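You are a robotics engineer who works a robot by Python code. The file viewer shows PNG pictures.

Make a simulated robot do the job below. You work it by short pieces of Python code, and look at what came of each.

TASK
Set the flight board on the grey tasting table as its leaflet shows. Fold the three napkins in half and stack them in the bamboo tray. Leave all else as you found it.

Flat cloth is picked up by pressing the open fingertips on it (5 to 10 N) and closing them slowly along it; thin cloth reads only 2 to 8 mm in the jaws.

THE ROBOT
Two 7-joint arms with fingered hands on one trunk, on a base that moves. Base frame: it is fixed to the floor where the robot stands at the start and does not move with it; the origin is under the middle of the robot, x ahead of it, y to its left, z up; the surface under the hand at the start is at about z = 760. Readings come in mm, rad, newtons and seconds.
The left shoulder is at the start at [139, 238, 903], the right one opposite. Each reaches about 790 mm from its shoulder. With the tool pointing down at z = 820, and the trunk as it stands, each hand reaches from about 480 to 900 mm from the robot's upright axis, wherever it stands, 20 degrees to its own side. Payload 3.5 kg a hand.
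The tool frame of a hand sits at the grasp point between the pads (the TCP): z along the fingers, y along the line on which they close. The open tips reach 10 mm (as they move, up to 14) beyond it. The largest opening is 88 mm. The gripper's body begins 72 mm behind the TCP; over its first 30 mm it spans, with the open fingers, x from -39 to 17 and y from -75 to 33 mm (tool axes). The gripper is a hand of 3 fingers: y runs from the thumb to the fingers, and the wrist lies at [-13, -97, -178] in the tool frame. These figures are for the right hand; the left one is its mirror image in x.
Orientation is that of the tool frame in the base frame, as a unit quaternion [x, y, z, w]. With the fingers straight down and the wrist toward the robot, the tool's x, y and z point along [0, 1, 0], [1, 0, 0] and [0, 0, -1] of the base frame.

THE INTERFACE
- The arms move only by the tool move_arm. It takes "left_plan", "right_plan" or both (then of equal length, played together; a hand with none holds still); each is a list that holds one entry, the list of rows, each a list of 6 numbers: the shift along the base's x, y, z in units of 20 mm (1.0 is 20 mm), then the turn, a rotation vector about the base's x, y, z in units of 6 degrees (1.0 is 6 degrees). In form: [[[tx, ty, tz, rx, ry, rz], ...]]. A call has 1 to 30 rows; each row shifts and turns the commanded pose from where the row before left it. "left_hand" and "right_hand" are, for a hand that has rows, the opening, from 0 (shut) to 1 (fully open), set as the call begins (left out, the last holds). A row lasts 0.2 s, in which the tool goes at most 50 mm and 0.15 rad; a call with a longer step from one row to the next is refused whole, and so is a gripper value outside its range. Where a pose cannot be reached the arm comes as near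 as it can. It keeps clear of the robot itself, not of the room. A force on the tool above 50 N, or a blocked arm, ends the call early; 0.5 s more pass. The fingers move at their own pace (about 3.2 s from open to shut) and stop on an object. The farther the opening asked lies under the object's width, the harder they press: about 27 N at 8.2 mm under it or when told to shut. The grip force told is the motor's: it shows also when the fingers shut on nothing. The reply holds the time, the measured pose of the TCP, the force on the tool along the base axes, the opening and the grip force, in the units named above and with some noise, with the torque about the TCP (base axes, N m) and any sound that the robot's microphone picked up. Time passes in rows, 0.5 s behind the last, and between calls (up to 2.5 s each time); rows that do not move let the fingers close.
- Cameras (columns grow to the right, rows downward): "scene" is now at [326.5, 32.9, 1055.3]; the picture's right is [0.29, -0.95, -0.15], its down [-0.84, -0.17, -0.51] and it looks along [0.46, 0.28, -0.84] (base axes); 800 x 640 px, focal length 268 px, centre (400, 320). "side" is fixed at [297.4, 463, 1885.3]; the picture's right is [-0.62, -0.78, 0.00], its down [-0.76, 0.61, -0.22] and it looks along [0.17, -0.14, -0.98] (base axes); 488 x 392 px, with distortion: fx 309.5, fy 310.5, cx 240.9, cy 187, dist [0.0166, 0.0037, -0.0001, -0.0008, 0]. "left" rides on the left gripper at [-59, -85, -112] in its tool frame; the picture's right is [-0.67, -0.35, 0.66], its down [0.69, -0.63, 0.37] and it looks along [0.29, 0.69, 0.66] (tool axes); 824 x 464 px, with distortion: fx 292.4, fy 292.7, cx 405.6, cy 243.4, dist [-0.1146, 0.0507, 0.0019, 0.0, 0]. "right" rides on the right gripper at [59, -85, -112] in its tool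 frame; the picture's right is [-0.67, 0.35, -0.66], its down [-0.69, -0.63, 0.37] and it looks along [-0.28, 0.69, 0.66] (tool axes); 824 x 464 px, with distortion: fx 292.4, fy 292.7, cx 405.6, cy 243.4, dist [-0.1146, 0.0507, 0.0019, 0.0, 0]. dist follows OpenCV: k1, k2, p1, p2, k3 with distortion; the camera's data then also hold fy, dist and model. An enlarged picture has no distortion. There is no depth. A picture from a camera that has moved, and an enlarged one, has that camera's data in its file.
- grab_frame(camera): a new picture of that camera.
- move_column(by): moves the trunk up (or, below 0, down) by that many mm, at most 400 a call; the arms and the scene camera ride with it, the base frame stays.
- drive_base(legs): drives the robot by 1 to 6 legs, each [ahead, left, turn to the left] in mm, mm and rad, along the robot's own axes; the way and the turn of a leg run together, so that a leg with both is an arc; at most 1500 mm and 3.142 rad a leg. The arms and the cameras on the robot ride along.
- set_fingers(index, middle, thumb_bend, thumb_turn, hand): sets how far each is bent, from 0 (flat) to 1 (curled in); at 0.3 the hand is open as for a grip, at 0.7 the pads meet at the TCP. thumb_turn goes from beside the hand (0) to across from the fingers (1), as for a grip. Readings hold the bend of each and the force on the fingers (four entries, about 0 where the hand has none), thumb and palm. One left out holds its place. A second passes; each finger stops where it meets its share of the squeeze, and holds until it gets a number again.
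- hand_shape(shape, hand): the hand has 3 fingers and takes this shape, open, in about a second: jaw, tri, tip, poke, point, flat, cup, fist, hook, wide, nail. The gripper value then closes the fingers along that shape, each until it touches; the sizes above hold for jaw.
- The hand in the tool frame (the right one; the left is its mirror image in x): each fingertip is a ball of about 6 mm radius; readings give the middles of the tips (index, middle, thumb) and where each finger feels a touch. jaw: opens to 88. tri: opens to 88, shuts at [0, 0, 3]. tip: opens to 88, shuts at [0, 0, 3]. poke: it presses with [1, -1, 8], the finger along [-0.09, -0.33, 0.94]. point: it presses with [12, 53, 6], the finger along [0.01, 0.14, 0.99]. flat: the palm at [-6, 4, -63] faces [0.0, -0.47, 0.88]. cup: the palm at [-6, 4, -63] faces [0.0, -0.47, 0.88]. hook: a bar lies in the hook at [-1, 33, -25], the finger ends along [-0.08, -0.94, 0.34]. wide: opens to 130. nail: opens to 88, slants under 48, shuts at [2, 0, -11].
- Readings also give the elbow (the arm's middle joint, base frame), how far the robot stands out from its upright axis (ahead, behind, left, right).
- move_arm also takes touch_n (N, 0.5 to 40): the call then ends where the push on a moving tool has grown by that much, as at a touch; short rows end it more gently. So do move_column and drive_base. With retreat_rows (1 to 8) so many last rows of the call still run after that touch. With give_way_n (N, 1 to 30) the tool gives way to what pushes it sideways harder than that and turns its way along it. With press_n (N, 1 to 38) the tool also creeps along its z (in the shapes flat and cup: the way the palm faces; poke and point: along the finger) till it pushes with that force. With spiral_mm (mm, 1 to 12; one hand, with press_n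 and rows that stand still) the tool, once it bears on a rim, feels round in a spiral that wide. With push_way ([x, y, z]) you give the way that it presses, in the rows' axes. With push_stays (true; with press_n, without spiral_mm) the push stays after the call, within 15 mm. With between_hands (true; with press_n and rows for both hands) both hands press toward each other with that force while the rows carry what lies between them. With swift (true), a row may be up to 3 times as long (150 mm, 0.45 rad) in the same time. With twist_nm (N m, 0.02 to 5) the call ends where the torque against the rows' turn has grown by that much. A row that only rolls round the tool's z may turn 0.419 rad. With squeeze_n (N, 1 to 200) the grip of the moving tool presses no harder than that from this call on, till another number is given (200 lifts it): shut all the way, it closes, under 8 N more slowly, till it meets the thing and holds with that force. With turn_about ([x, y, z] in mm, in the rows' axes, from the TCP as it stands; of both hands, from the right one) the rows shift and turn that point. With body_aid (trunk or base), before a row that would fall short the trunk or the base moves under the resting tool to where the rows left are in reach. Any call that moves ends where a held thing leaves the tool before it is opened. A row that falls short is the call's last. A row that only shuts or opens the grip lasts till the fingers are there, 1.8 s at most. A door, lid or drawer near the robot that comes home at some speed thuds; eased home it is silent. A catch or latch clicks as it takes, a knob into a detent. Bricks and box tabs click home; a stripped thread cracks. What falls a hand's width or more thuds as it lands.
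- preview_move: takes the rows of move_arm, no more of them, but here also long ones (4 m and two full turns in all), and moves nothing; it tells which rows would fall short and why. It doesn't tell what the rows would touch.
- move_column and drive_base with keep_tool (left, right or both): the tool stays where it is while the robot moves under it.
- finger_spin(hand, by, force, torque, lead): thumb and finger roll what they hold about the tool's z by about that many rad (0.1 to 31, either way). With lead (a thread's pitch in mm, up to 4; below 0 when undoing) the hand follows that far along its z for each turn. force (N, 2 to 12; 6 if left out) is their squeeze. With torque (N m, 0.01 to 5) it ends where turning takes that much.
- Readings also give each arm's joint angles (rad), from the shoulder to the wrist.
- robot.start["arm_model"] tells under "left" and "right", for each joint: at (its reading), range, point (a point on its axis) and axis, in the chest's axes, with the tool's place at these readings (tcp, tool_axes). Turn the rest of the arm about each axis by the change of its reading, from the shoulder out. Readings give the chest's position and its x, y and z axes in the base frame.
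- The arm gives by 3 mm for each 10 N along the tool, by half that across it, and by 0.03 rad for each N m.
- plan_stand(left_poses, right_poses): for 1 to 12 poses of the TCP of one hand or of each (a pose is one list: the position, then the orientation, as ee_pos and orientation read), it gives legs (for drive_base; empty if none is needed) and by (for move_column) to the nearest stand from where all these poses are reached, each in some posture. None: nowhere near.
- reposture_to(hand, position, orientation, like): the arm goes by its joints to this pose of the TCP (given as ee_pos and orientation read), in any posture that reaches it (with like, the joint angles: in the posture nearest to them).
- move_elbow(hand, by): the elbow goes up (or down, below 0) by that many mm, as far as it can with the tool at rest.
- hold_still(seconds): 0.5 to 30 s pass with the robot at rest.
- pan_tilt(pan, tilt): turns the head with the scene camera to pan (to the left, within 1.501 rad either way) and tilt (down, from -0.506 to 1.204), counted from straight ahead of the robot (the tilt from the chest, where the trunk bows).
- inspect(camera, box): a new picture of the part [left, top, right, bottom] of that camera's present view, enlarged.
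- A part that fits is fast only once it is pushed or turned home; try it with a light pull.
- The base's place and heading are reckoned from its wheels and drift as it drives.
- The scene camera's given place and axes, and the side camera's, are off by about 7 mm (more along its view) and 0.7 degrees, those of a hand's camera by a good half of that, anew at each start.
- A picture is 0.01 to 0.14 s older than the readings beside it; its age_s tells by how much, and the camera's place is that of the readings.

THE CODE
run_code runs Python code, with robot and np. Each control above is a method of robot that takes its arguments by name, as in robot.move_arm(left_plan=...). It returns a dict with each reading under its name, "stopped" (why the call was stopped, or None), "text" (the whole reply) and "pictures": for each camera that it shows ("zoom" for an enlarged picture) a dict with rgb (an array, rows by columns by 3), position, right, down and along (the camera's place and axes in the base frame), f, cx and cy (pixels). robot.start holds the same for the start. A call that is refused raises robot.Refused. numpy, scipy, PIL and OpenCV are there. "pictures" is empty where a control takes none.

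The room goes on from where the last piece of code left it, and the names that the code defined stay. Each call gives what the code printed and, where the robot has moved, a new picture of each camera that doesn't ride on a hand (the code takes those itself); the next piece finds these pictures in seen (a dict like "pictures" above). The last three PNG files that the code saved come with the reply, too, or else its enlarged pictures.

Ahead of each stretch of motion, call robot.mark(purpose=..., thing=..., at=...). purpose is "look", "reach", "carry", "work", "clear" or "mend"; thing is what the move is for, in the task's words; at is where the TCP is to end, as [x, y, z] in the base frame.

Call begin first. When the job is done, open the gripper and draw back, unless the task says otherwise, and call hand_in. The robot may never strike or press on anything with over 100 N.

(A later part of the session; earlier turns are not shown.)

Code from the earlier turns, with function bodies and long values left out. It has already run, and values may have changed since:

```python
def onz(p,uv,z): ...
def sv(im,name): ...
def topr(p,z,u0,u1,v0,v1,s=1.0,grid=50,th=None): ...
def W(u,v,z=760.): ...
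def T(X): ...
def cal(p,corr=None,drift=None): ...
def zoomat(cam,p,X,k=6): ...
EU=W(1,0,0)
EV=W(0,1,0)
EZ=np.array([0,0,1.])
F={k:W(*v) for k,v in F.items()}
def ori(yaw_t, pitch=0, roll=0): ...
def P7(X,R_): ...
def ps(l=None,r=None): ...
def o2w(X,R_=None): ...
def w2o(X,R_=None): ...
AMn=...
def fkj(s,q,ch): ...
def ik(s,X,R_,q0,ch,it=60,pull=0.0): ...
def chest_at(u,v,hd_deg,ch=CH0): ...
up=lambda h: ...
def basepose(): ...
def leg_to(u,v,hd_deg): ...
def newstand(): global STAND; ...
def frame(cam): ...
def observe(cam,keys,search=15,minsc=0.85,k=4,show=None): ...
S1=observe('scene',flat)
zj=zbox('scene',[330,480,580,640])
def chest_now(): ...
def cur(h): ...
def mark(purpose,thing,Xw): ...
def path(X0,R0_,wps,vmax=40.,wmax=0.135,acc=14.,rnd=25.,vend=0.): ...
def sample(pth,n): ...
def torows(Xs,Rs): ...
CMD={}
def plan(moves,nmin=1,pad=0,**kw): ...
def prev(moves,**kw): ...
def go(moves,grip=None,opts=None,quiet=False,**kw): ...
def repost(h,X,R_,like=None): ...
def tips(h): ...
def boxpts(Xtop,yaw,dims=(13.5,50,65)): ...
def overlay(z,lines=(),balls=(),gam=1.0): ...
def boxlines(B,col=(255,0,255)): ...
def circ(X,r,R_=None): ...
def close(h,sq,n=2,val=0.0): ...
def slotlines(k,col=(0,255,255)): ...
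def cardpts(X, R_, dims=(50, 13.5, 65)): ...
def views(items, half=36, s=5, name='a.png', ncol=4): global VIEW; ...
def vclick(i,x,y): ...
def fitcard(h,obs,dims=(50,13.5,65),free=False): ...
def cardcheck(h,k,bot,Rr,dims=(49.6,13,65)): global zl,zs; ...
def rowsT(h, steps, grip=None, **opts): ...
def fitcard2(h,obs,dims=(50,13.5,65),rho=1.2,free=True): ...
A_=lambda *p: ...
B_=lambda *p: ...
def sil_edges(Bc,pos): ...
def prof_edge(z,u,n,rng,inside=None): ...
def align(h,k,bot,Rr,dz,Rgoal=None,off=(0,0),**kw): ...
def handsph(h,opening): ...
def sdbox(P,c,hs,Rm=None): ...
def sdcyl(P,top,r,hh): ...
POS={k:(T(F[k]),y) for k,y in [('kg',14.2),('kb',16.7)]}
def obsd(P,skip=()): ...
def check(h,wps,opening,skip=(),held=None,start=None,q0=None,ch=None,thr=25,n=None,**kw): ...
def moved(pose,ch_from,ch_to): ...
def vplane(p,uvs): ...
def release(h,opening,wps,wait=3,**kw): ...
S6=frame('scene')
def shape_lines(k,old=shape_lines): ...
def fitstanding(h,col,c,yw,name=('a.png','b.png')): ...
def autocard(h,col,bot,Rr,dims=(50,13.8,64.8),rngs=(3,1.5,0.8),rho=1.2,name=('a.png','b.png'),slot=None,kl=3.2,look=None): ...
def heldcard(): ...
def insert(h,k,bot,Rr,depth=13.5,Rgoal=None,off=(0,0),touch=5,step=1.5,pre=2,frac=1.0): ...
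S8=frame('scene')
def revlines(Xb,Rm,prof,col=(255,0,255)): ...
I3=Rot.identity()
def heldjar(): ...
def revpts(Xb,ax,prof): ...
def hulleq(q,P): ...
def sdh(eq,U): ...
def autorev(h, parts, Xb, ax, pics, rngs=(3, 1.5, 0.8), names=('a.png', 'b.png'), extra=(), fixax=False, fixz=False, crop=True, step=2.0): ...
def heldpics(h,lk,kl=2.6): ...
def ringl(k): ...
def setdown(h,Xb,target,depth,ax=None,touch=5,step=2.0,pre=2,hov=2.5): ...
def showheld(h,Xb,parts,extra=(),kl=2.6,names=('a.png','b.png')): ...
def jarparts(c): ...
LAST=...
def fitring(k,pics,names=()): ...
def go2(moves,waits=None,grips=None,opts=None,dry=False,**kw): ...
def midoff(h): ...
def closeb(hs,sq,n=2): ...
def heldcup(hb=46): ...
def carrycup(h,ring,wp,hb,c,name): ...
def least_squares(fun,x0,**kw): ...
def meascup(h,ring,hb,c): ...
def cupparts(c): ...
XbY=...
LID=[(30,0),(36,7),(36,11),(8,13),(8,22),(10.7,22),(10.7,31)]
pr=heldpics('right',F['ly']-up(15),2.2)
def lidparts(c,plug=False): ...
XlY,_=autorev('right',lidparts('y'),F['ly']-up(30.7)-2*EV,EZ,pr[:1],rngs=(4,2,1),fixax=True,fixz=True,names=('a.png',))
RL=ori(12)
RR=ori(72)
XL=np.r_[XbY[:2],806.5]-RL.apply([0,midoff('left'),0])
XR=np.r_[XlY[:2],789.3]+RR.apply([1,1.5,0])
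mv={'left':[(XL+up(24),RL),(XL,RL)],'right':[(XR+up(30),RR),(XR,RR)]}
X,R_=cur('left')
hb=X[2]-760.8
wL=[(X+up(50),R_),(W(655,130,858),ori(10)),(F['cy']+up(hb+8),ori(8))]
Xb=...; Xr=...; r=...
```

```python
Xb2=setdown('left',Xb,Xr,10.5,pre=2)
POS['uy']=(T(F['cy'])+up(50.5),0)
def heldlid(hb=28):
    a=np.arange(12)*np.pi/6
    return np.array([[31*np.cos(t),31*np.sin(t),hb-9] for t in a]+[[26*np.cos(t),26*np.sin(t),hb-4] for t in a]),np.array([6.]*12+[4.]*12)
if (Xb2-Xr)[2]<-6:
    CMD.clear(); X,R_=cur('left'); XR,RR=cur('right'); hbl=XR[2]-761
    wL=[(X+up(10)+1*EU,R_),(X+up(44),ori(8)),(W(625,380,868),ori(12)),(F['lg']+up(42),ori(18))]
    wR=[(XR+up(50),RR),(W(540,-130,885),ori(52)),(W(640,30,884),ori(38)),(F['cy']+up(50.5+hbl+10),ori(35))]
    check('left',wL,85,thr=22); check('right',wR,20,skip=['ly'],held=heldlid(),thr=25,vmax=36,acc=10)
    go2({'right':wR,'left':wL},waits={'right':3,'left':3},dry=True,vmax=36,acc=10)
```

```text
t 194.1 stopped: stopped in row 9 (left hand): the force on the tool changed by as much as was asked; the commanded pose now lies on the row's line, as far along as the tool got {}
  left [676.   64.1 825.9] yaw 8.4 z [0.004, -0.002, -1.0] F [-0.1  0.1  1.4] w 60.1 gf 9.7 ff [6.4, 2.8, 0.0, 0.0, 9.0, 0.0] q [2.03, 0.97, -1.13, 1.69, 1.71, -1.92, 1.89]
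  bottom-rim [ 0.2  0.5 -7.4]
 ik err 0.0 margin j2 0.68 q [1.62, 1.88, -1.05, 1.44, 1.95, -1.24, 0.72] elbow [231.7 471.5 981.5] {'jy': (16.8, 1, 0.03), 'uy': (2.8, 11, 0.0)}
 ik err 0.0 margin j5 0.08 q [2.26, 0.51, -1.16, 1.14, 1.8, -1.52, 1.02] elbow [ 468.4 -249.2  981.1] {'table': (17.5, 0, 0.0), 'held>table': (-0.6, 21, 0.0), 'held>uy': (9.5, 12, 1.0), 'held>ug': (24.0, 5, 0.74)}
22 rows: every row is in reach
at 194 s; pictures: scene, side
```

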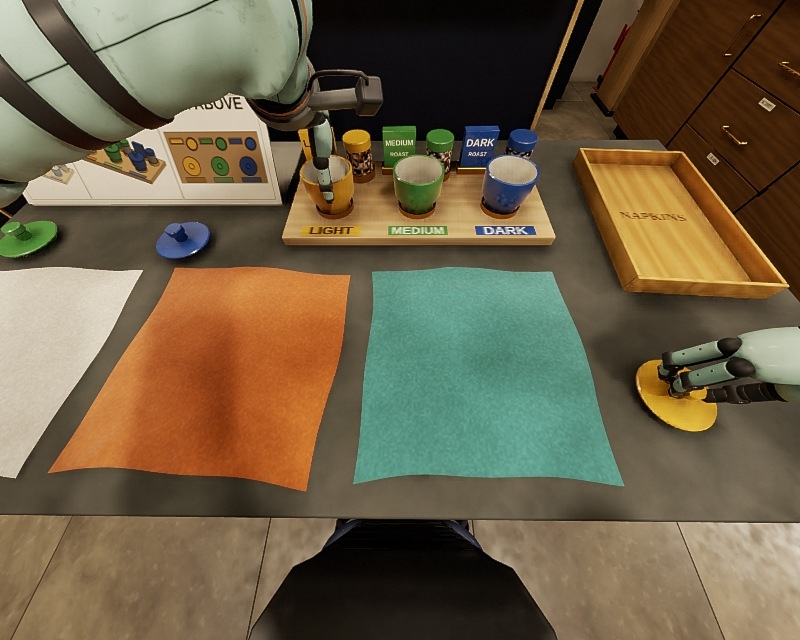

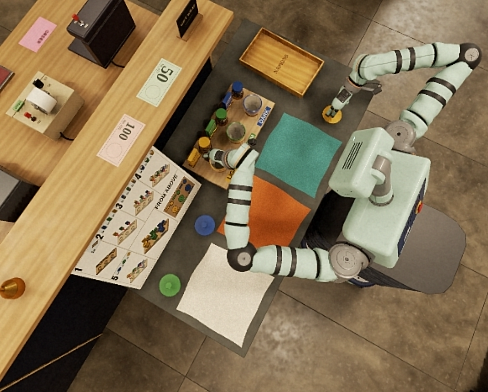

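```python
mark('carry','yellow lid',F['cy']+up(50.5+hbl-8))
r=go2({'right':wR,'left':wL},waits={'right':3,'left':3},grips={'left':88},vmax=36,acc=10)
def measlid(h,ring,hb,c):
    X,R_=cur(h); pics=heldpics(h,X-up(28),2)
    Xc,_=autorev(h,cupparts(c)[:1],F[ring]-up(7.8),EZ,pics,rngs=(2.5,1.5,0.8),fixax=True,fixz=True,names=('d.png','c.png')); Xc=np.r_[Xc[:2],F[ring][2]-7.8+58]; print('  cup rim',T(Xc),'vs ring',T(Xc-F[ring]))
    Xb,ax=autorev(h,lidparts(c,True),X+R_.apply([0,-2,hb]),EZ,pics,rngs=(5,3,1.5,1),extra=[(circ(Xc,35),(0,255,255)),(circ(Xc,31.7),(0,255,255))]); print('bottom-rim',T(Xb-Xc))
    return Xb,ax,Xc
Xb,ax,Xc=measlid('right','cy',hbl,'y'); print(LAST['right_fingertips'])
```

```text
t 200.8 stopped: None {}
  right [675.9  64.6 876.6] yaw 35.2 z [0.002, -0.001, -1.0] F [ 1.  -1.2 -1.8] w 14.4 gf 10.6 ff [7.0, 2.8, 0.1, 0.1, 8.7, 0.0] q [2.28, 0.52, -1.21, 1.15, 1.82, -1.48, 1.01]
  left [615.8 515.4 832.9] yaw 17.9 z [-0.004, -0.001, -1.0] F [-0.3 -0.2 -0.5] w 87.2 gf 0.1 ff [0.0, 0.0, 0.0, 0.1, 0.0, 0.0] q [1.49, 1.88, -0.91, 1.44, 1.95, -1.25, 0.73]
bottom [676.25, 64.15, 780.67] axis [0.0, -0.001, 1.0] inl [('right', 0, 69, 99, -0.06), ('scene', 0, 75, 105, -0.0)]
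  cup rim [676.3  64.1 839. ] vs ring [ 0.4  0.2 50.2]
bottom [674.05, 62.66, 849.93] axis [0.013, 0.004, 1.0] inl [('right', 0, 80, 100, 0.08), ('scene', 0, 24, 48, -0.19), ('scene', 1, 3, 10, -0.93), ('scene', 2, 22, 24, -0.22)]
bottom-rim [-2.2 -1.5 10.9]
[[4.6, 10.8, 3.2], [-9.6, 12.3, 3.7], [-0.3, -16.1, 2.1]]
at 201 s; pictures: scene, side, c.png, a.png, b.png
```

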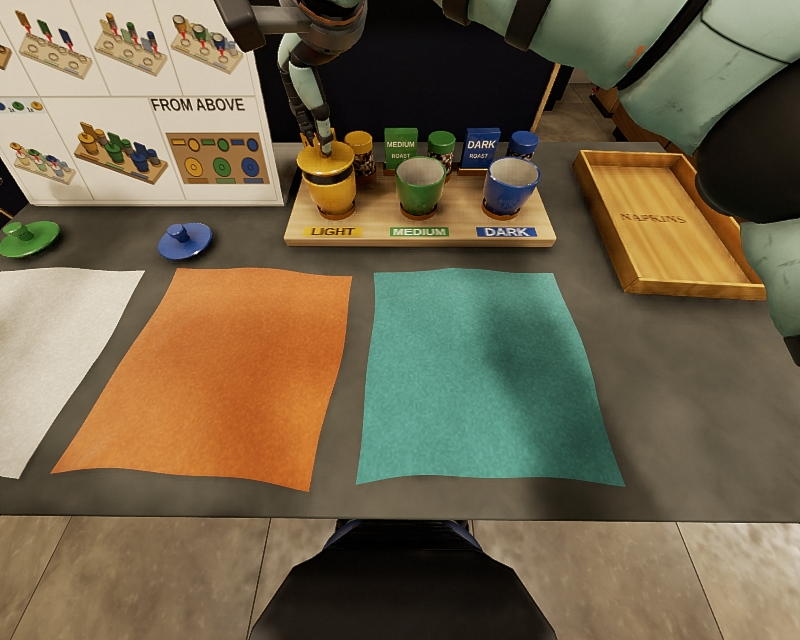

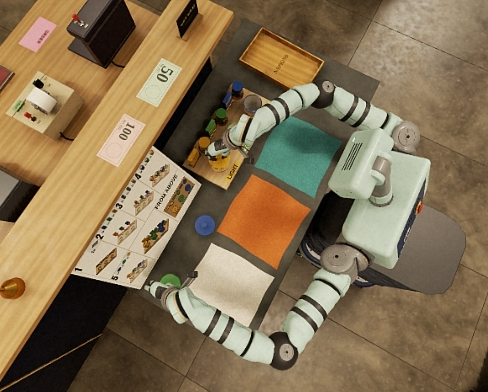

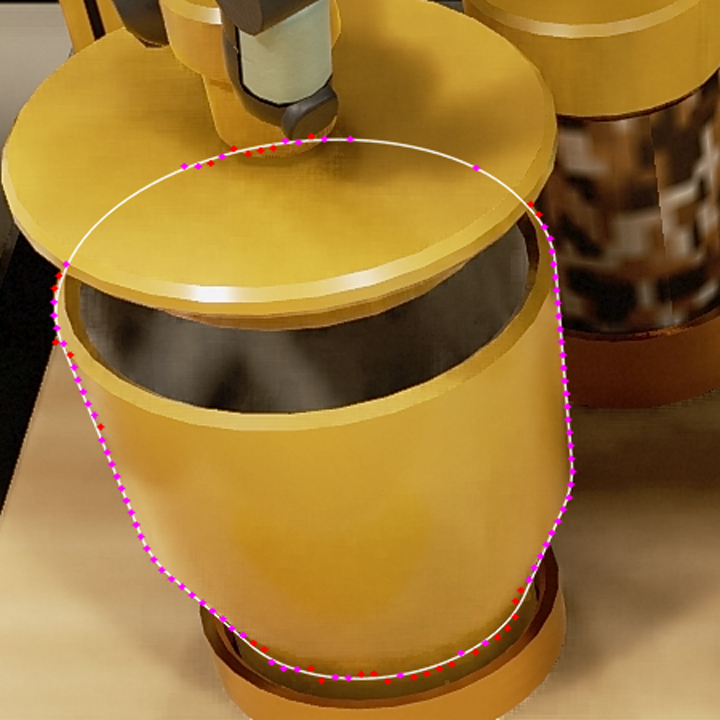

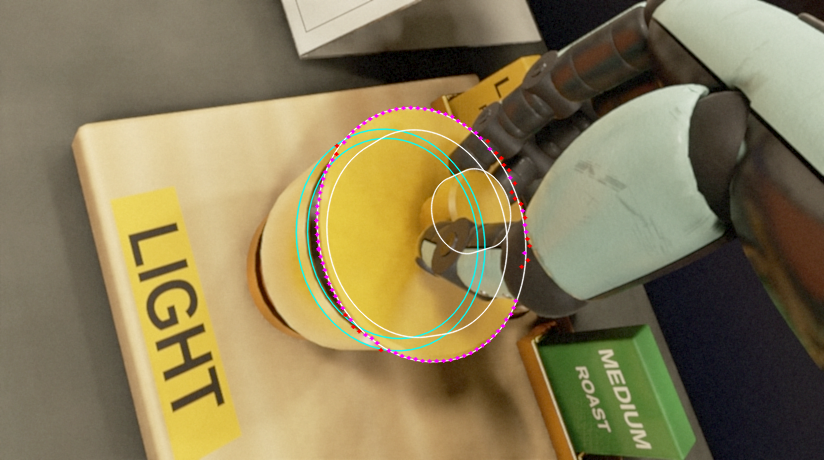

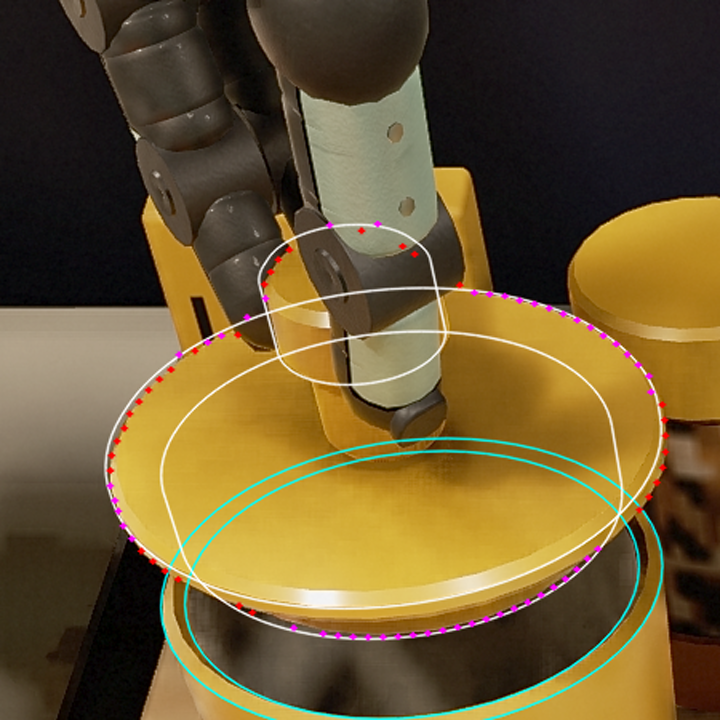

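```python
Xb2=setdown('right',Xb-0.3*EV,Xc,10.5,pre=3)
showheld('right',Xc-up(8),lidparts('y'),kl=2)
XlG,_=autorev('left',lidparts('g'),F['lg']-up(30.7),EZ,heldpics('left',F['lg']-up(15),2)[:1],rngs=(4,2,1),fixax=True,fixz=True,names=('c.png',))
```

```text
t 203.3 stopped: stopped in row 10 (right hand): the force on the tool changed by as much as was asked; the commanded pose now lies on the row's line, as far along as the tool got {}
  right [678.   66.6 859.6] yaw 35.2 z [0.002, -0.001, -1.0] F [1.8 1.4 1. ] w 14.4 gf 9.5 ff [7.0, 3.2, 0.0, 0.0, 9.4, 0.0] q [2.26, 0.51, -1.22, 1.16, 1.79, -1.45, 1.01]
  bottom-rim [-0.1  0.2 -6.1]
bottom [615.42, 516.97, 761.27] axis [0.001, -0.001, 1.0] inl [('left', 0, 95, 105, 0.01)]
at 203 s; pictures: scene, side, a.png, b.png, c.png
```

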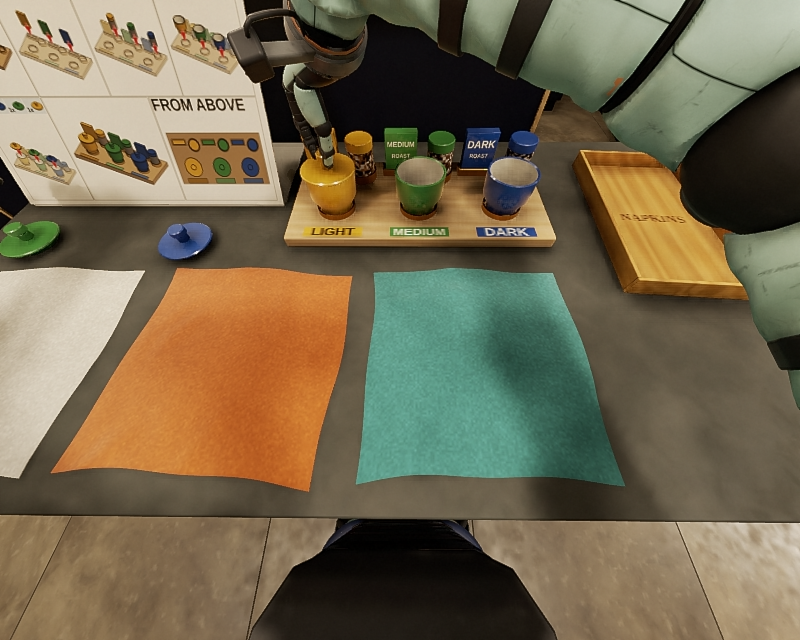

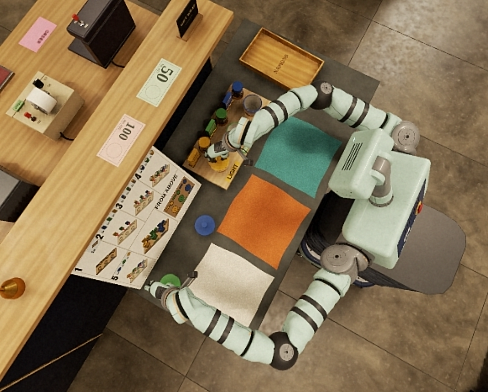

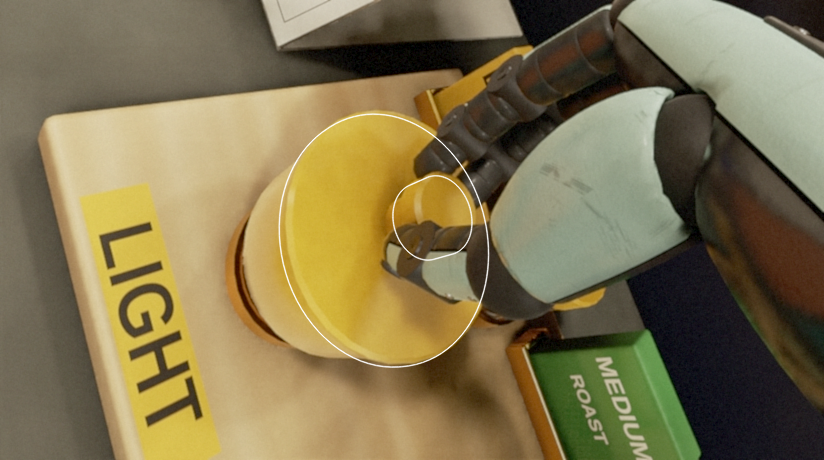

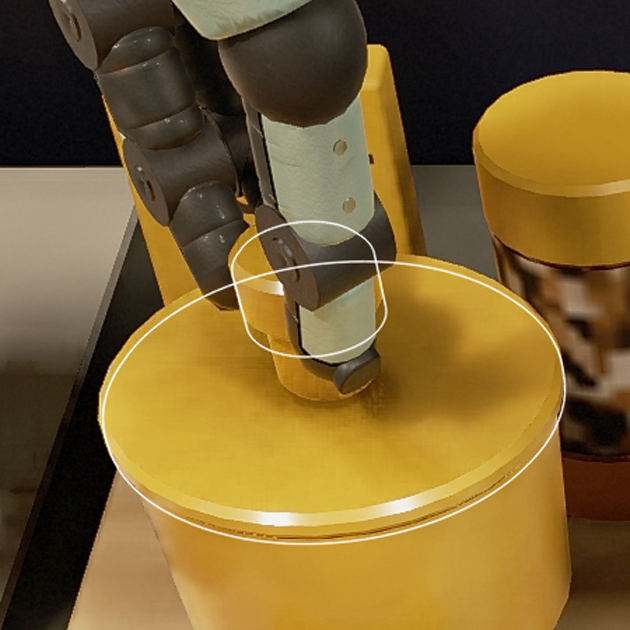

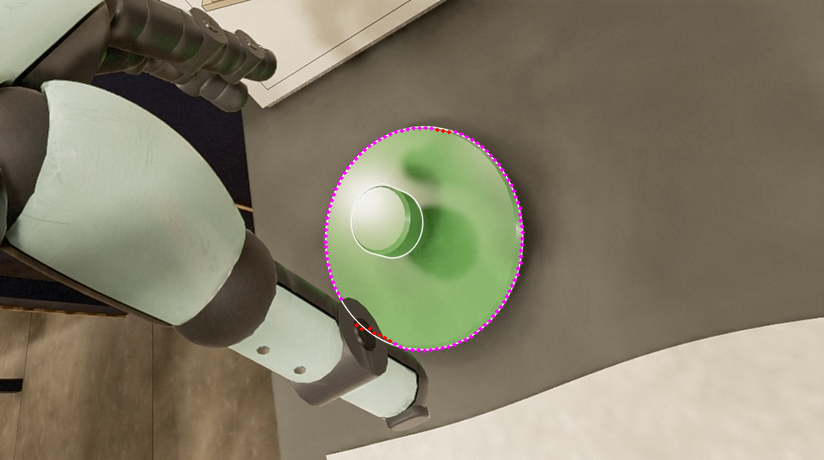

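```python
POS['ly']=(T(F['cy'])+up(50.5+24),0)
CMD.clear(); X,R_=cur('right'); RL=ori(18)
XL=np.r_[XlG[:2],789.3]+RL.apply([-1,1.5,0])
wR=[(X+up(34),R_),(W(600,-80,905),ori(30)),(W(530,-260,905),ori(25))]
wL=[(XL+up(25),RL),(XL,RL)]
check('right',wR,38,thr=22); go2({'right':wR,'left':wL},waits={'right':3},dry=True,vmax=36,acc=10)
mark('reach','green lid',XL)
r=go2({'right':wR,'left':wL},waits={'right':3},grips={'right':40,'left':38},vmax=36,acc=10)
showheld('left',XlG,lidparts('g'),kl=2,names=('a.png',))
sv(overlay(zoomat('scene',frame('scene'),F['cy']+up(40),6),(),(),0.8),'b.png')
```

```text
ik err 0.0 margin j4 0.34 q [2.0, 1.71, -0.91, 2.17, 2.18, -1.56, 1.09] elbow [ 291.2 -541.7  995.2] {'uy': (10.3, 0, 0.0), 'ly': (3.8, 10, 0.0)}
18 rows: every row is in reach
t 209.1 stopped: None {}
  right [ 529.9 -260.3  904. ] yaw 24.9 z [-0.004, -0.002, -1.0] F [1.7 1.2 0.1] w 38.6 gf 0.0 ff [0.0, 0.1, 0.0, 0.0, 0.0, 0.1] q [2.11, 1.72, -1.04, 2.18, 2.17, -1.53, 1.09]
  left [616.4 515.9 789.1] yaw 17.9 z [-0.004, -0.001, -1.0] F [-0.6  1.3 -0.2] w 37.9 gf 0.2 ff [0.0, 0.0, 0.0, 0.0, 0.0, 0.0] q [1.4, 1.88, -0.96, 1.48, 1.89, -1.09, 0.71]
at 209 s; pictures: scene, side, a.png, b.png
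```

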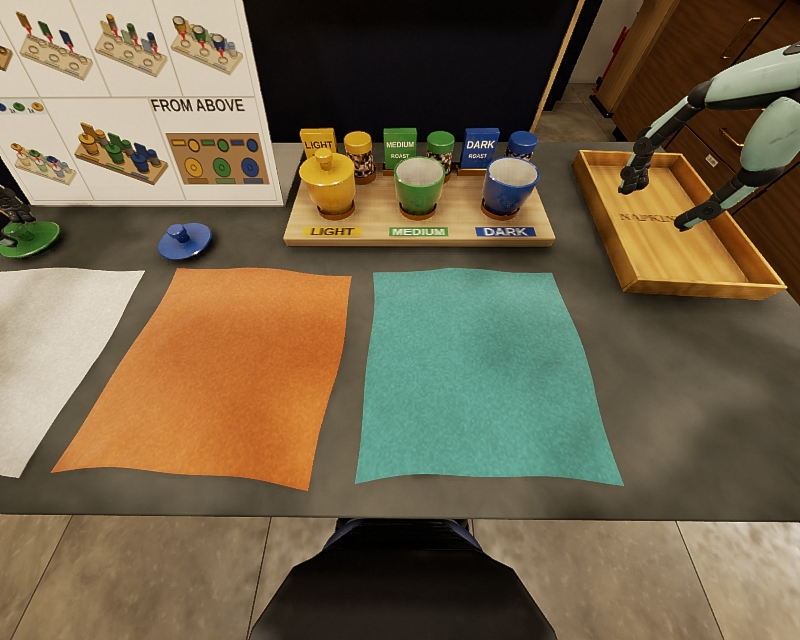

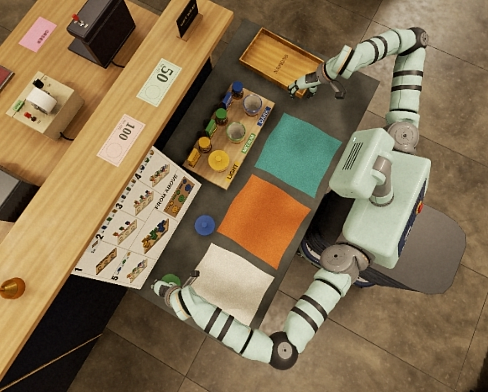

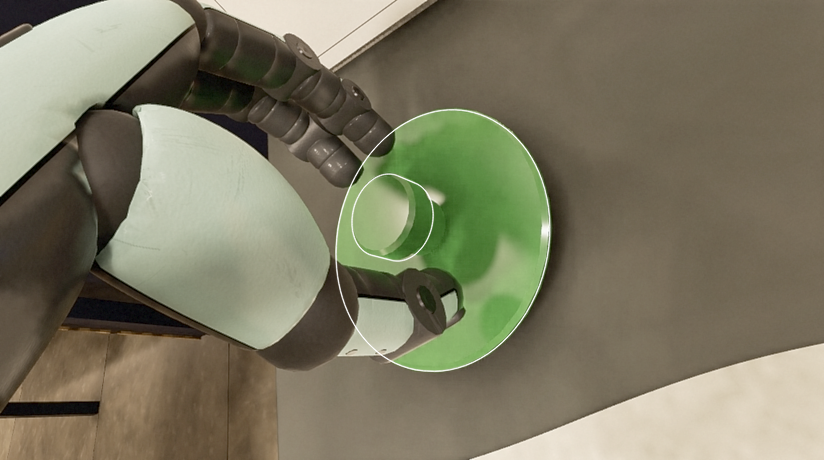

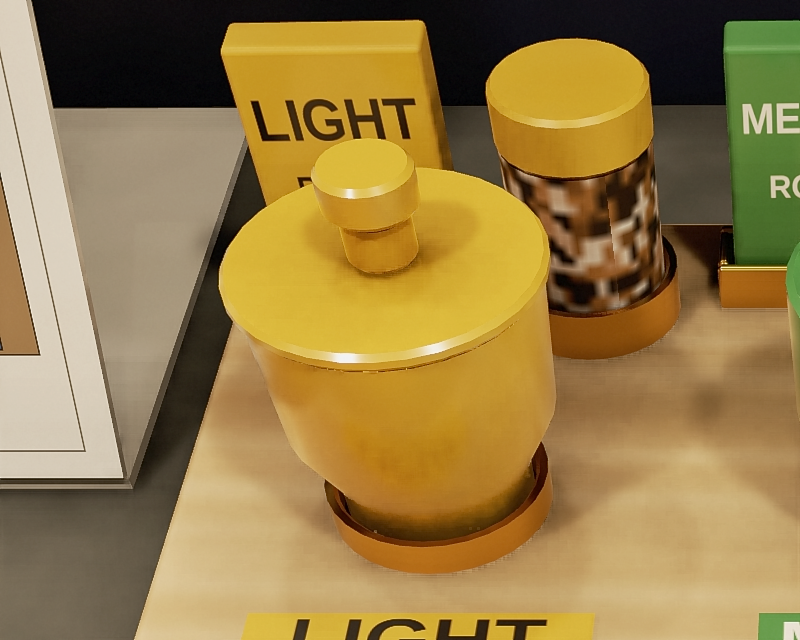

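```python
r=closeb(['left'],10,n=3)
CMD.clear(); X,R_=cur('left'); hbl=X[2]-761
wL=[(X+up(55),R_),(W(585,250,880),ori(0)),(W(580,50,888),ori(-10)),(W(635,-45,886),ori(-15)),(F['cg']+up(50.5+hbl+10),ori(-15))]
check('left',wL,20,skip=['lg'],held=heldlid(),thr=25,vmax=38,acc=10,rnd=45); prev({'left':wL},vmax=38,acc=10,rnd=45)
if 10<r['left_gripper_width']<22:
    mark('carry','green lid',F['cg']+up(50.5+hbl-7))
    r=go({'left':wL},vmax=38,acc=10,rnd=45,pad=1)
    Xb,ax,Xc=measlid('left','cg',hbl,'g'); print(LAST['left_fingertips'])
```

```text
t 211.1 stopped: None {}
  left [616.4 515.9 789.1] yaw 17.9 z [-0.004, -0.001, -1.0] F [-0.8  1.3 -0.2] w 15.5 gf 7.0 ff [3.8, 2.5, 0.1, 0.1, 6.2, 0.1] q [1.4, 1.88, -0.96, 1.48, 1.89, -1.09, 0.71]
   [[-5.6, 12.7, 3.1], [9.7, 12.8, 2.9], [0.8, -15.2, 1.6]]
 ik err 0.0 margin j4 0.45 q [2.16, 0.68, -1.06, 1.4, 1.73, -1.8, 1.47] elbow [464.  222.4 968.3] {'table': (18.0, 0, 0.0), 'held>table': (-0.0, 15, 0.0), 'held>ug': (10.1, 12, 1.0)}
22 rows: every row is in reach
t 216.4 stopped: None {}
  left [677.8 -59.9 877.7] yaw -14.8 z [0.004, 0.002, -1.0] F [-0.2 -0.2 -1.1] w 16.2 gf 9.4 ff [4.0, 4.6, 0.0, 0.0, 8.5, 0.1] q [2.12, 0.66, -0.99, 1.41, 1.7, -1.86, 1.48]
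  >> ["left joints allow a turn about the tool's z of: [1.571, -1.396]"]
bottom [677.3, -60.71, 781.03] axis [0.001, 0.002, 1.0] inl [('left', 0, 74, 102, 0.07), ('scene', 0, 74, 104, -0.23)]
  cup rim [677.3 -60.7 839. ] vs ring [ 0.1  0.  50.2]
bottom [677.5, -58.71, 850.98] axis [0.007, -0.003, 1.0] inl [('left', 0, 73, 95, 0.08), ('scene', 0, 21, 44, -0.23), ('scene', 1, 2, 10, -0.61), ('scene', 2, 13, 28, -0.47)]
bottom-rim [ 0.2  2.  12. ]
[[-6.9, 12.6, 3.3], [9.7, 12.8, 2.9], [0.8, -15.2, 1.6]]
at 216 s; pictures: scene, side, c.png, a.png, b.png
```

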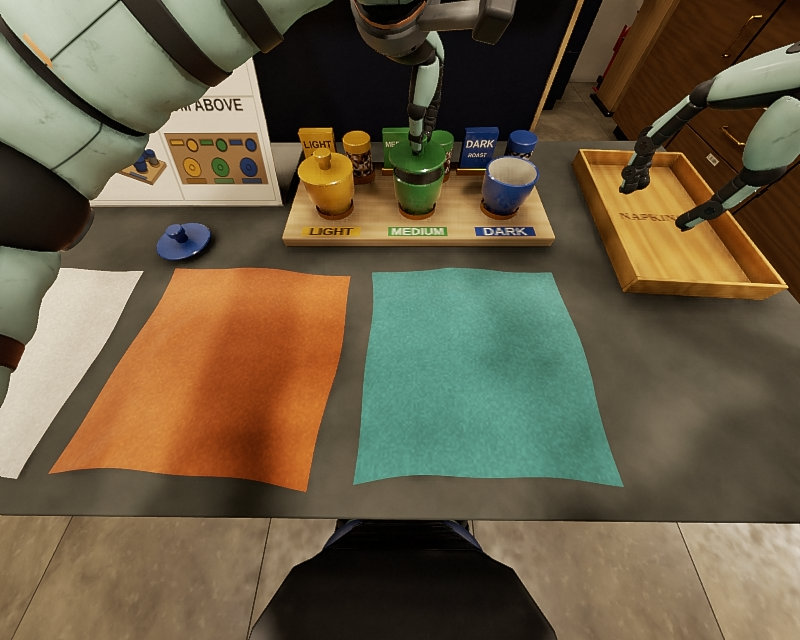

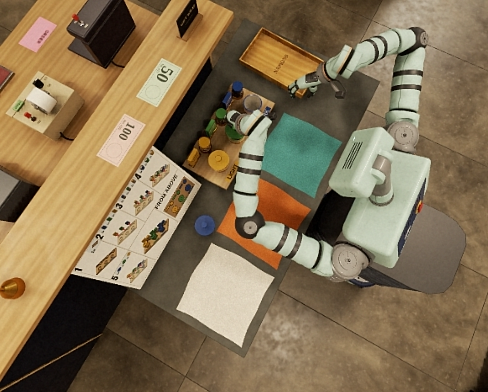

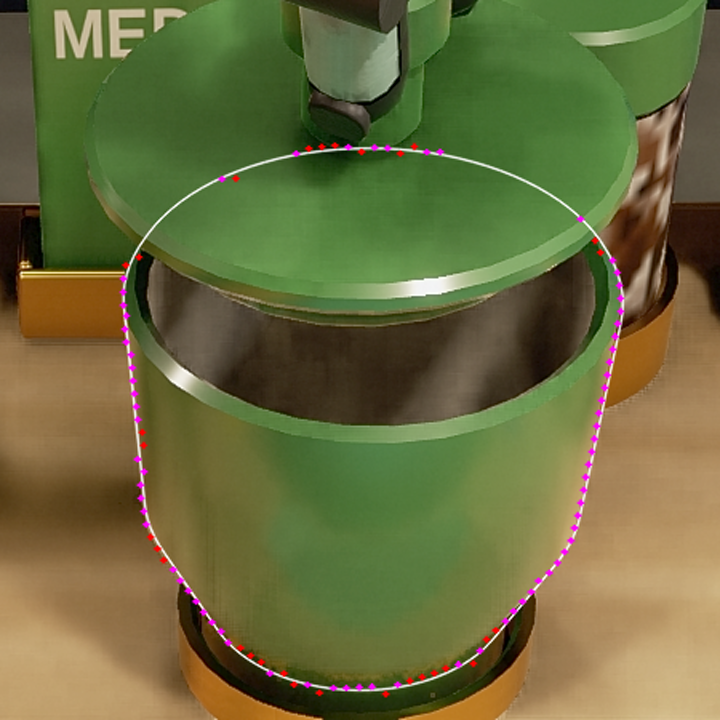

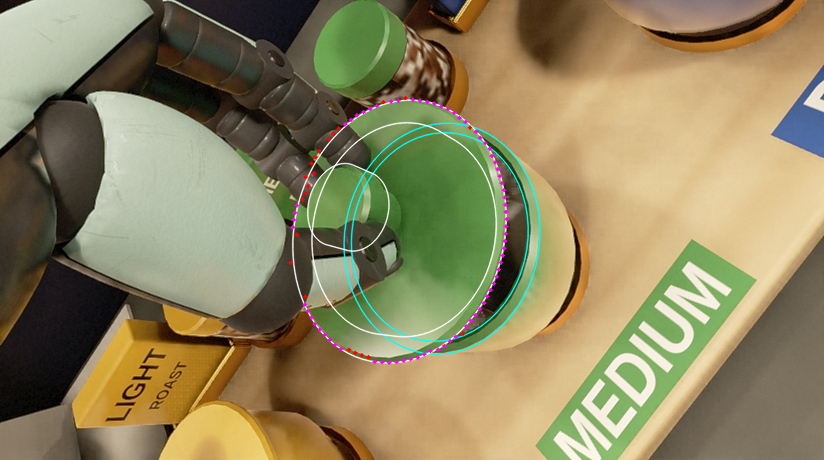

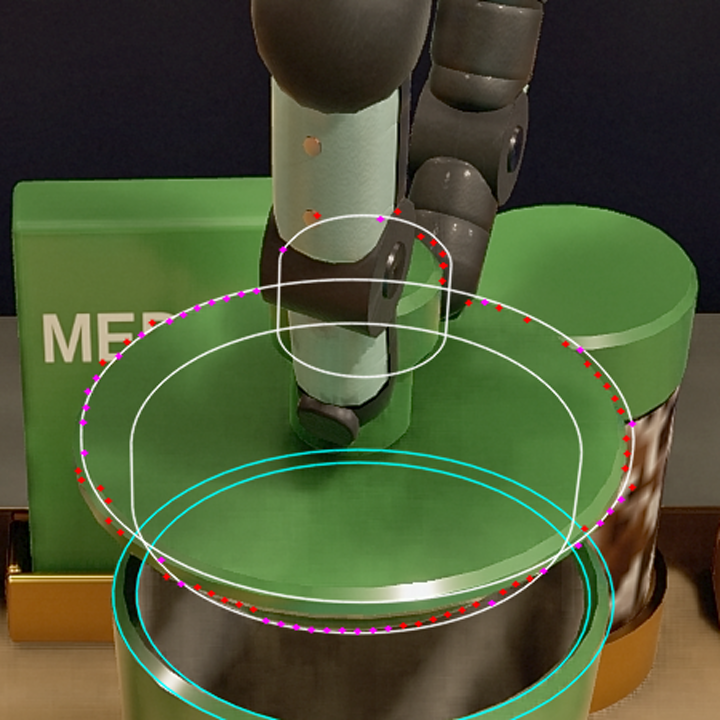

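```python
def lidparts(c,plug=False):
    p=[([(35.8,6.5),(36.6,7.3),(36.6,9.8),(35.8,10.6)],None),([(10.5,22),(10.5,29.8),(9.7,30.6)],None)]
    return p+([([(29.3,0),(30,0.7),(30,6.5)],None)] if plug else [])
X,R_=cur('left'); pics=heldpics('left',X-up(28),2)
Xb,ax=autorev('left',lidparts('g',True),Xb,EZ,pics,rngs=(2,1.5,1),names=()); print('bottom-rim',T(Xb-Xc))
Xb2=setdown('left',Xb,Xc,9.5,pre=3)
showheld('left',Xc-up(6.5),lidparts('g'),kl=2)
```

```text
bottom [677.88, -58.72, 851.16] axis [0.006, 0.008, 1.0] inl [('left', 0, 74, 93, 0.04), ('scene', 0, 23, 46, -0.17), ('scene', 1, 4, 8, -0.53), ('scene', 2, 10, 22, -0.62)]
bottom-rim [ 0.6  2.  12.2]
t 218.9 stopped: stopped in row 9 (left hand): the force on the tool changed by as much as was asked; the commanded pose now lies on the row's line, as far along as the tool got {}
  left [676.6 -61.8 859.7] yaw -14.8 z [0.004, 0.002, -1.0] F [0.3 0.6 0.8] w 16.7 gf 9.7 ff [4.7, 4.4, 0.0, 0.0, 8.4, 0.0] q [2.09, 0.66, -1.0, 1.44, 1.67, -1.84, 1.49]
  bottom-rim [-0.6  0.1 -5.8]
at 219 s; pictures: scene, side, a.png, b.png
```

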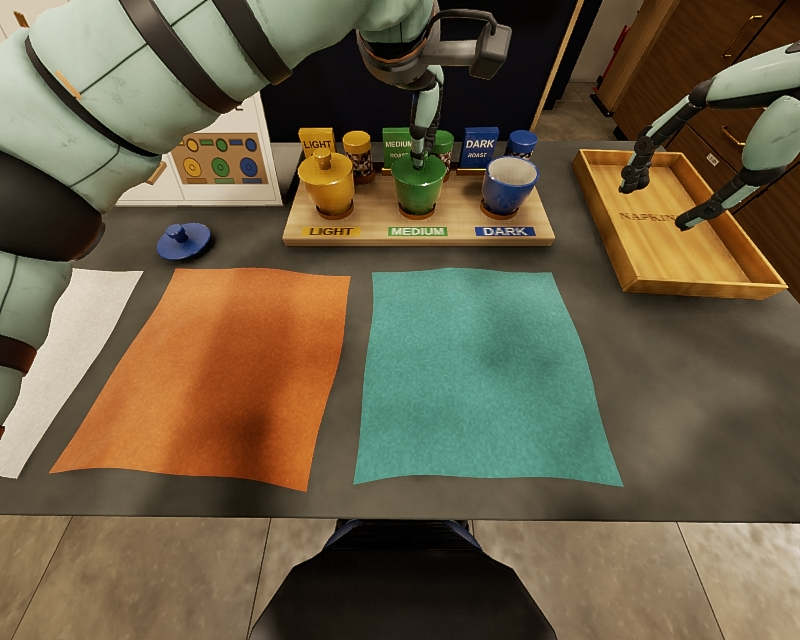

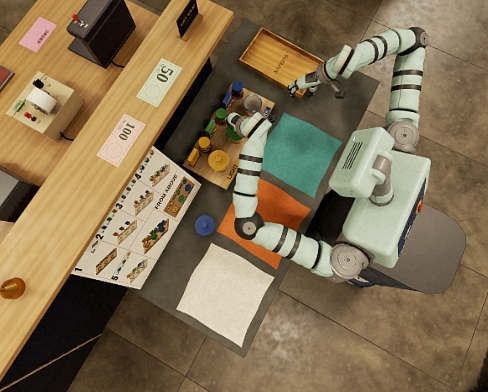

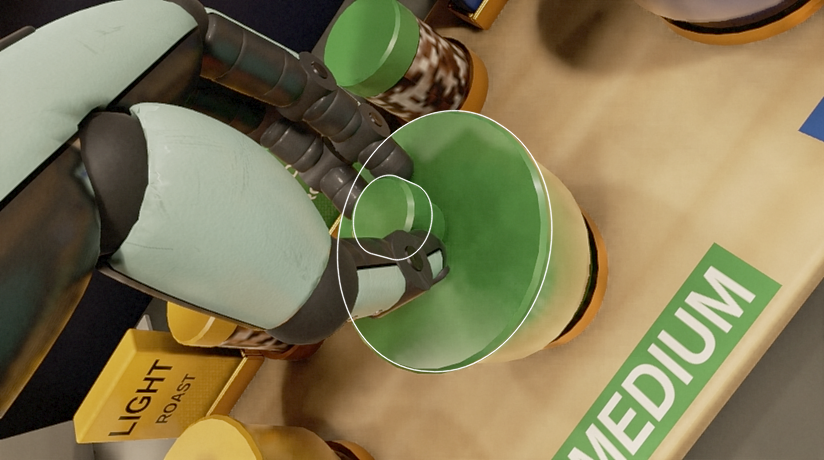

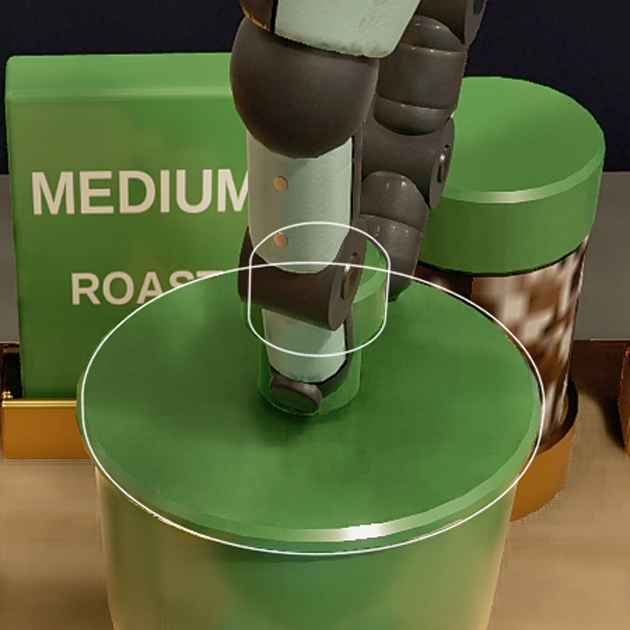

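```python
POS['lg']=(T(F['cg'])+up(50.5+24),0)
TC=np.array([674.,-424.]); TY=np.radians(-3.9); TA=np.array([np.cos(TY),np.sin(TY)]); TB=np.array([-np.sin(TY),np.cos(TY)])
def trayp(a,b,z): p=TC+a*TA+b*TB; return W(p[0],p[1],z)
seedR=[2.0,1.5,-1.2,1.5,2.1,-1.2,0.3]; seedL=[2.0,1.2,-1.0,1.6,2.1,-1.4,0.3]
def evalposes(h,poses,ch,seed):
    q=np.array(seed); worst=9; em=0; j4=[]
    for X,R_ in poses:
        q,e,P=ik(h,X,R_,q,ch,it=80,pull=0.05); em=max(em,e); rg=AMn[h]['rg']; worst=min(worst,np.minimum(q-rg[:,0],rg[:,1]-q).min()); j4.append(round(q[3],2))
    return round(em,1),round(worst,2),j4,np.round(q,1).tolist()
for yr,yl in[(86,-94),(72,-80)]:
  for u0,v0,hd in[(10,-440,30),(10,-400,25),(10,-480,25),(10,-500,35),(10,-350,30)]:
    ch=chest_at(u0,v0,hd)
    pr=[(trayp(103,b,z),ori(yr)) for b,z in[(120,905),(40,855),(-42,778)]]; pl=[(trayp(-103,b,z),ori(yl)) for b,z in[(120,905),(40,855),(-42,778)]]
    print(yr,yl,(u0,v0,hd),'R',evalposes('right',pr,ch,seedR),'L',evalposes('left',pl,ch,seedL))
```

```text
86 -94 (10, -440, 30) R (np.float64(0.0), np.float64(0.26), [np.float64(0.85), np.float64(1.14), np.float64(1.28)], [1.5, 1.6, -0.9, 1.3, 2.6, -1.5, -0.5]) L (np.float64(0.0), np.float64(0.15), [np.float64(0.6), np.float64(0.69), np.float64(0.58)], [2.2, -0.2, -0.9, 0.6, 2.3, -1.7, -0.5])
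86 -94 (10, -400, 25) R (np.float64(0.0), np.float64(0.28), [np.float64(0.79), np.float64(1.07), np.float64(1.2)], [1.6, 1.5, -0.9, 1.2, 2.6, -1.6, -0.5]) L (np.float64(0.0), np.float64(0.21), [np.float64(0.85), np.float64(0.86), np.float64(0.71)], [2.2, -0.1, -0.9, 0.7, 2.2, -1.6, -0.4])
86 -94 (10, -480, 25) R (np.float64(0.0), np.float64(0.39), [np.float64(0.42), np.float64(0.97), np.float64(1.21)], [1.7, 1.3, -0.9, 1.2, 2.4, -1.6, -0.4]) L (np.float64(0.0), np.float64(0.12), [np.float64(0.91), np.float64(1.02), np.float64(1.01)], [2.0, 0.1, -0.9, 1.0, 2.3, -1.7, -0.3])
86 -94 (10, -500, 35) R (np.float64(0.0), np.float64(0.29), [np.float64(0.83), np.float64(1.16), np.float64(1.34)], [1.5, 1.7, -0.9, 1.3, 2.6, -1.4, -0.5]) L (np.float64(8.5), np.float64(0.04), [np.float64(0.34), np.float64(0.41), np.float64(0.45)], [2.2, -0.2, -0.9, 0.4, 2.4, -1.8, -0.6])
86 -94 (10, -350, 30) R (np.float64(0.0), np.float64(0.04), [np.float64(0.99), np.float64(1.15), np.float64(1.2)], [1.5, 1.8, -1.0, 1.2, 2.8, -1.6, -0.7]) L (np.float64(95.1), np.float64(0.13), [np.float64(0.26), np.float64(0.25), np.float64(0.25)], [2.3, -0.3, -0.6, 0.3, 2.2, -1.7, -0.6])
72 -80 (10, -440, 30) R (np.float64(0.0), np.float64(0.39), [np.float64(1.06), np.float64(1.3), np.float64(1.44)], [1.6, 1.7, -1.0, 1.4, 2.5, -1.2, -0.3]) L (np.float64(0.0), np.float64(0.33), [np.float64(0.89), np.float64(0.95), np.float64(0.88)], [2.1, -0.0, -1.0, 0.9, 2.1, -1.5, -0.2])
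72 -80 (10, -400, 25) R (np.float64(0.0), np.float64(0.4), [np.float64(1.01), np.float64(1.25), np.float64(1.37)], [1.6, 1.6, -1.0, 1.4, 2.5, -1.3, -0.3]) L (np.float64(0.0), np.float64(0.38), [np.float64(1.06), np.float64(1.07), np.float64(0.96)], [2.1, -0.0, -1.0, 1.0, 2.1, -1.4, -0.1])
72 -80 (10, -480, 25) R (np.float64(0.0), np.float64(0.57), [np.float64(0.78), np.float64(1.16), np.float64(1.37)], [1.7, 1.4, -1.0, 1.4, 2.3, -1.3, -0.1]) L (np.float64(0.0), np.float64(0.29), [np.float64(1.11), np.float64(1.21), np.float64(1.2)], [2.0, 0.2, -1.0, 1.2, 2.1, -1.5, -0.1])
72 -80 (10, -500, 35) R (np.float64(0.0), np.float64(0.44), [np.float64(1.03), np.float64(1.32), np.float64(1.49)], [1.6, 1.7, -1.1, 1.5, 2.4, -1.2, -0.2]) L (np.float64(0.0), np.float64(0.25), [np.float64(0.62), np.float64(0.81), np.float64(0.82)], [2.1, -0.1, -1.0, 0.8, 2.2, -1.5, -0.3])
72 -80 (10, -350, 30) R (np.float64(0.0), np.float64(0.15), [np.float64(1.18), np.float64(1.32), np.float64(1.36)], [1.5, 1.9, -1.1, 1.4, 2.7, -1.3, -0.6]) L (np.float64(4.1), np.float64(0.03), [np.float64(0.73), np.float64(0.65), np.float64(0.33)], [2.5, -0.4, -1.5, 0.3, 2.8, -1.3, -0.5])
at 219 s; pictures: none, as the robot has not moved
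```

```python
print('right leg foot',T(onz(cal(S1),[(600,501),(600,515)],0)),'left leg foot',T(onz(cal(S1),[(300,408),(300,415)],0)))
Xb1=o2w(np.array([-25.3,-134.7,0]))
for z in(50,150,250,350): print(z,[T(onz(cal(zj),uv,z))[:2]-[-74,-115] for uv in[(400,250),(210,193),(625,365)]])
def rel(poses,ch):  # same robot-relative poses, seen from the present stand
    return [P7(*w2o(*moved(p,ch,chest_now()))) for p in poses]
for (u0,v0,hd),yr,yl in[((10,-490,25),78,-86),((0,-490,22),78,-86),((10,-440,28),78,-86)]:
    ch=chest_at(u0,v0,hd)
    pr=[(trayp(103,b,z),ori(yr)) for b,z in[(120,905),(40,855),(-42,778)]]; pl=[(trayp(-103,b,z),ori(yl)) for b,z in[(120,905),(40,855),(-42,778)]]
    print((u0,v0,hd),evalposes('right',pr,ch,seedR),evalposes('left',pl,ch,seedL)); print('  ',ps(r=rel(pr,ch)).replace('\n',' '),'|',ps(l=rel(pl,ch)).replace('\n',' '))
```

```text
right leg foot [[ 329.5 -509.1    0. ]
 [ 293.2 -508.     0. ]] left leg foot [[314.6 561.8   0. ]
 [289.7 547.9   0. ]]
50 [array([231.1,   6.3]), array([217.4, 191. ]), array([ 212.9, -190.4])]
150 [array([240.4,   9.5]), array([228. , 175.8]), array([ 223.9, -167.6])]
250 [array([249.6,  12.7]), array([238.6, 160.6]), array([ 235. , -144.8])]
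350 [array([258.9,  15.9]), array([249.2, 145.4]), array([ 246., -122.])]
(10, -490, 25) (np.float64(0.0), np.float64(0.51), [np.float64(0.61), np.float64(1.07), np.float64(1.3)], [1.7, 1.4, -0.9, 1.3, 2.3, -1.4, -0.2]) (np.float64(0.0), np.float64(0.21), [np.float64(1.03), np.float64(1.14), np.float64(1.15)], [2.0, 0.2, -1.0, 1.1, 2.2, -1.6, -0.2])
   legs: [[75.0, 0.0, 0.0], [0.0, 0.0, 0.262]] by: 0.0 | legs: [[75.0, -75.0, 0.0]] by: 0.0
(0, -490, 22) (np.float64(5.1), np.float64(0.2), [np.float64(0.24), np.float64(0.89), np.float64(1.17)], [1.7, 1.2, -0.8, 1.2, 2.3, -1.5, -0.2]) (np.float64(0.0), np.float64(0.21), [np.float64(1.07), np.float64(1.18), np.float64(1.19)], [2.0, 0.3, -1.0, 1.2, 2.2, -1.6, -0.1])
   legs: [[75.0, 0.0, 0.0], [0.0, 0.0, 0.262]] by: 0.0 | legs: [[75.0, 0.0, 0.0]] by: 0.0
(10, -440, 28) (np.float64(0.0), np.float64(0.37), [np.float64(0.92), np.float64(1.2), np.float64(1.35)], [1.6, 1.6, -1.0, 1.4, 2.5, -1.4, -0.4]) (np.float64(0.0), np.float64(0.26), [np.float64(0.89), np.float64(0.95), np.float64(0.88)], [2.1, -0.0, -1.0, 0.9, 2.2, -1.5, -0.2])
   legs: [[75.0, -75.0, 0.0]] by: 0.0 | legs: [[75.0, -75.0, 0.0]] by: 0.0
at 219 s; pictures: scene, side
```

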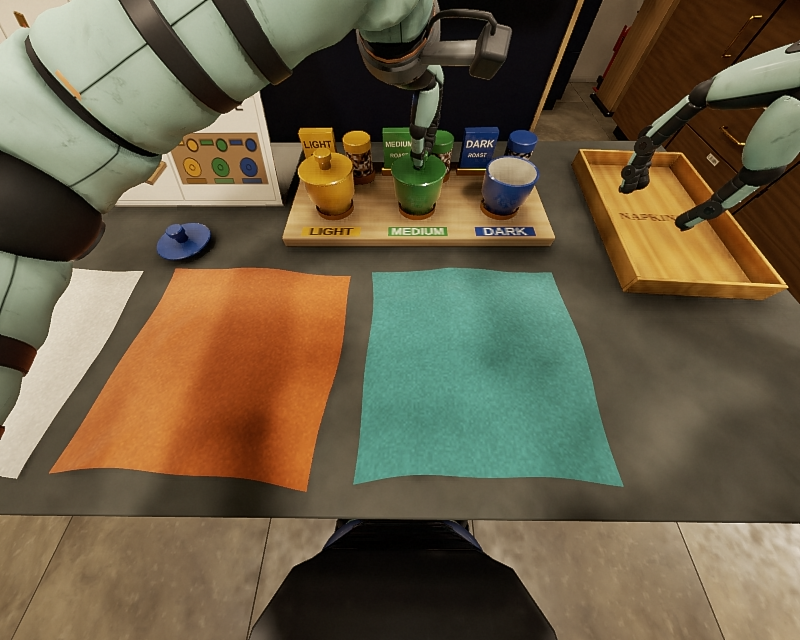

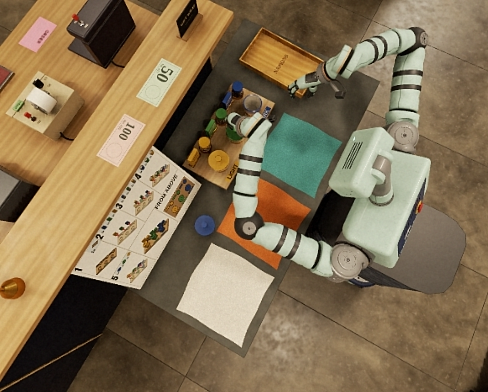

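```python
Dn=frame('side')
a=topr(cal(Dn),0,-900,1500,-1900,1500,0.3,grid=200)
b=topr(cal(S6),0,-900,1500,-1900,1500,0.3,grid=200); c=topr(cal(S8),0,-900,1500,-1900,1500,0.3,grid=200)
sv(a,'a.png'); sv(np.clip((c/255.)**0.7*255,0,255).astype(np.uint8),'b.png'); sv(np.clip((topr(cal(S1),0,-900,1500,-1900,1500,0.3,grid=200)/255.)**0.7*255,0,255).astype(np.uint8),'c.png')
```

```text
at 219 s; pictures: a.png, b.png, c.png
```

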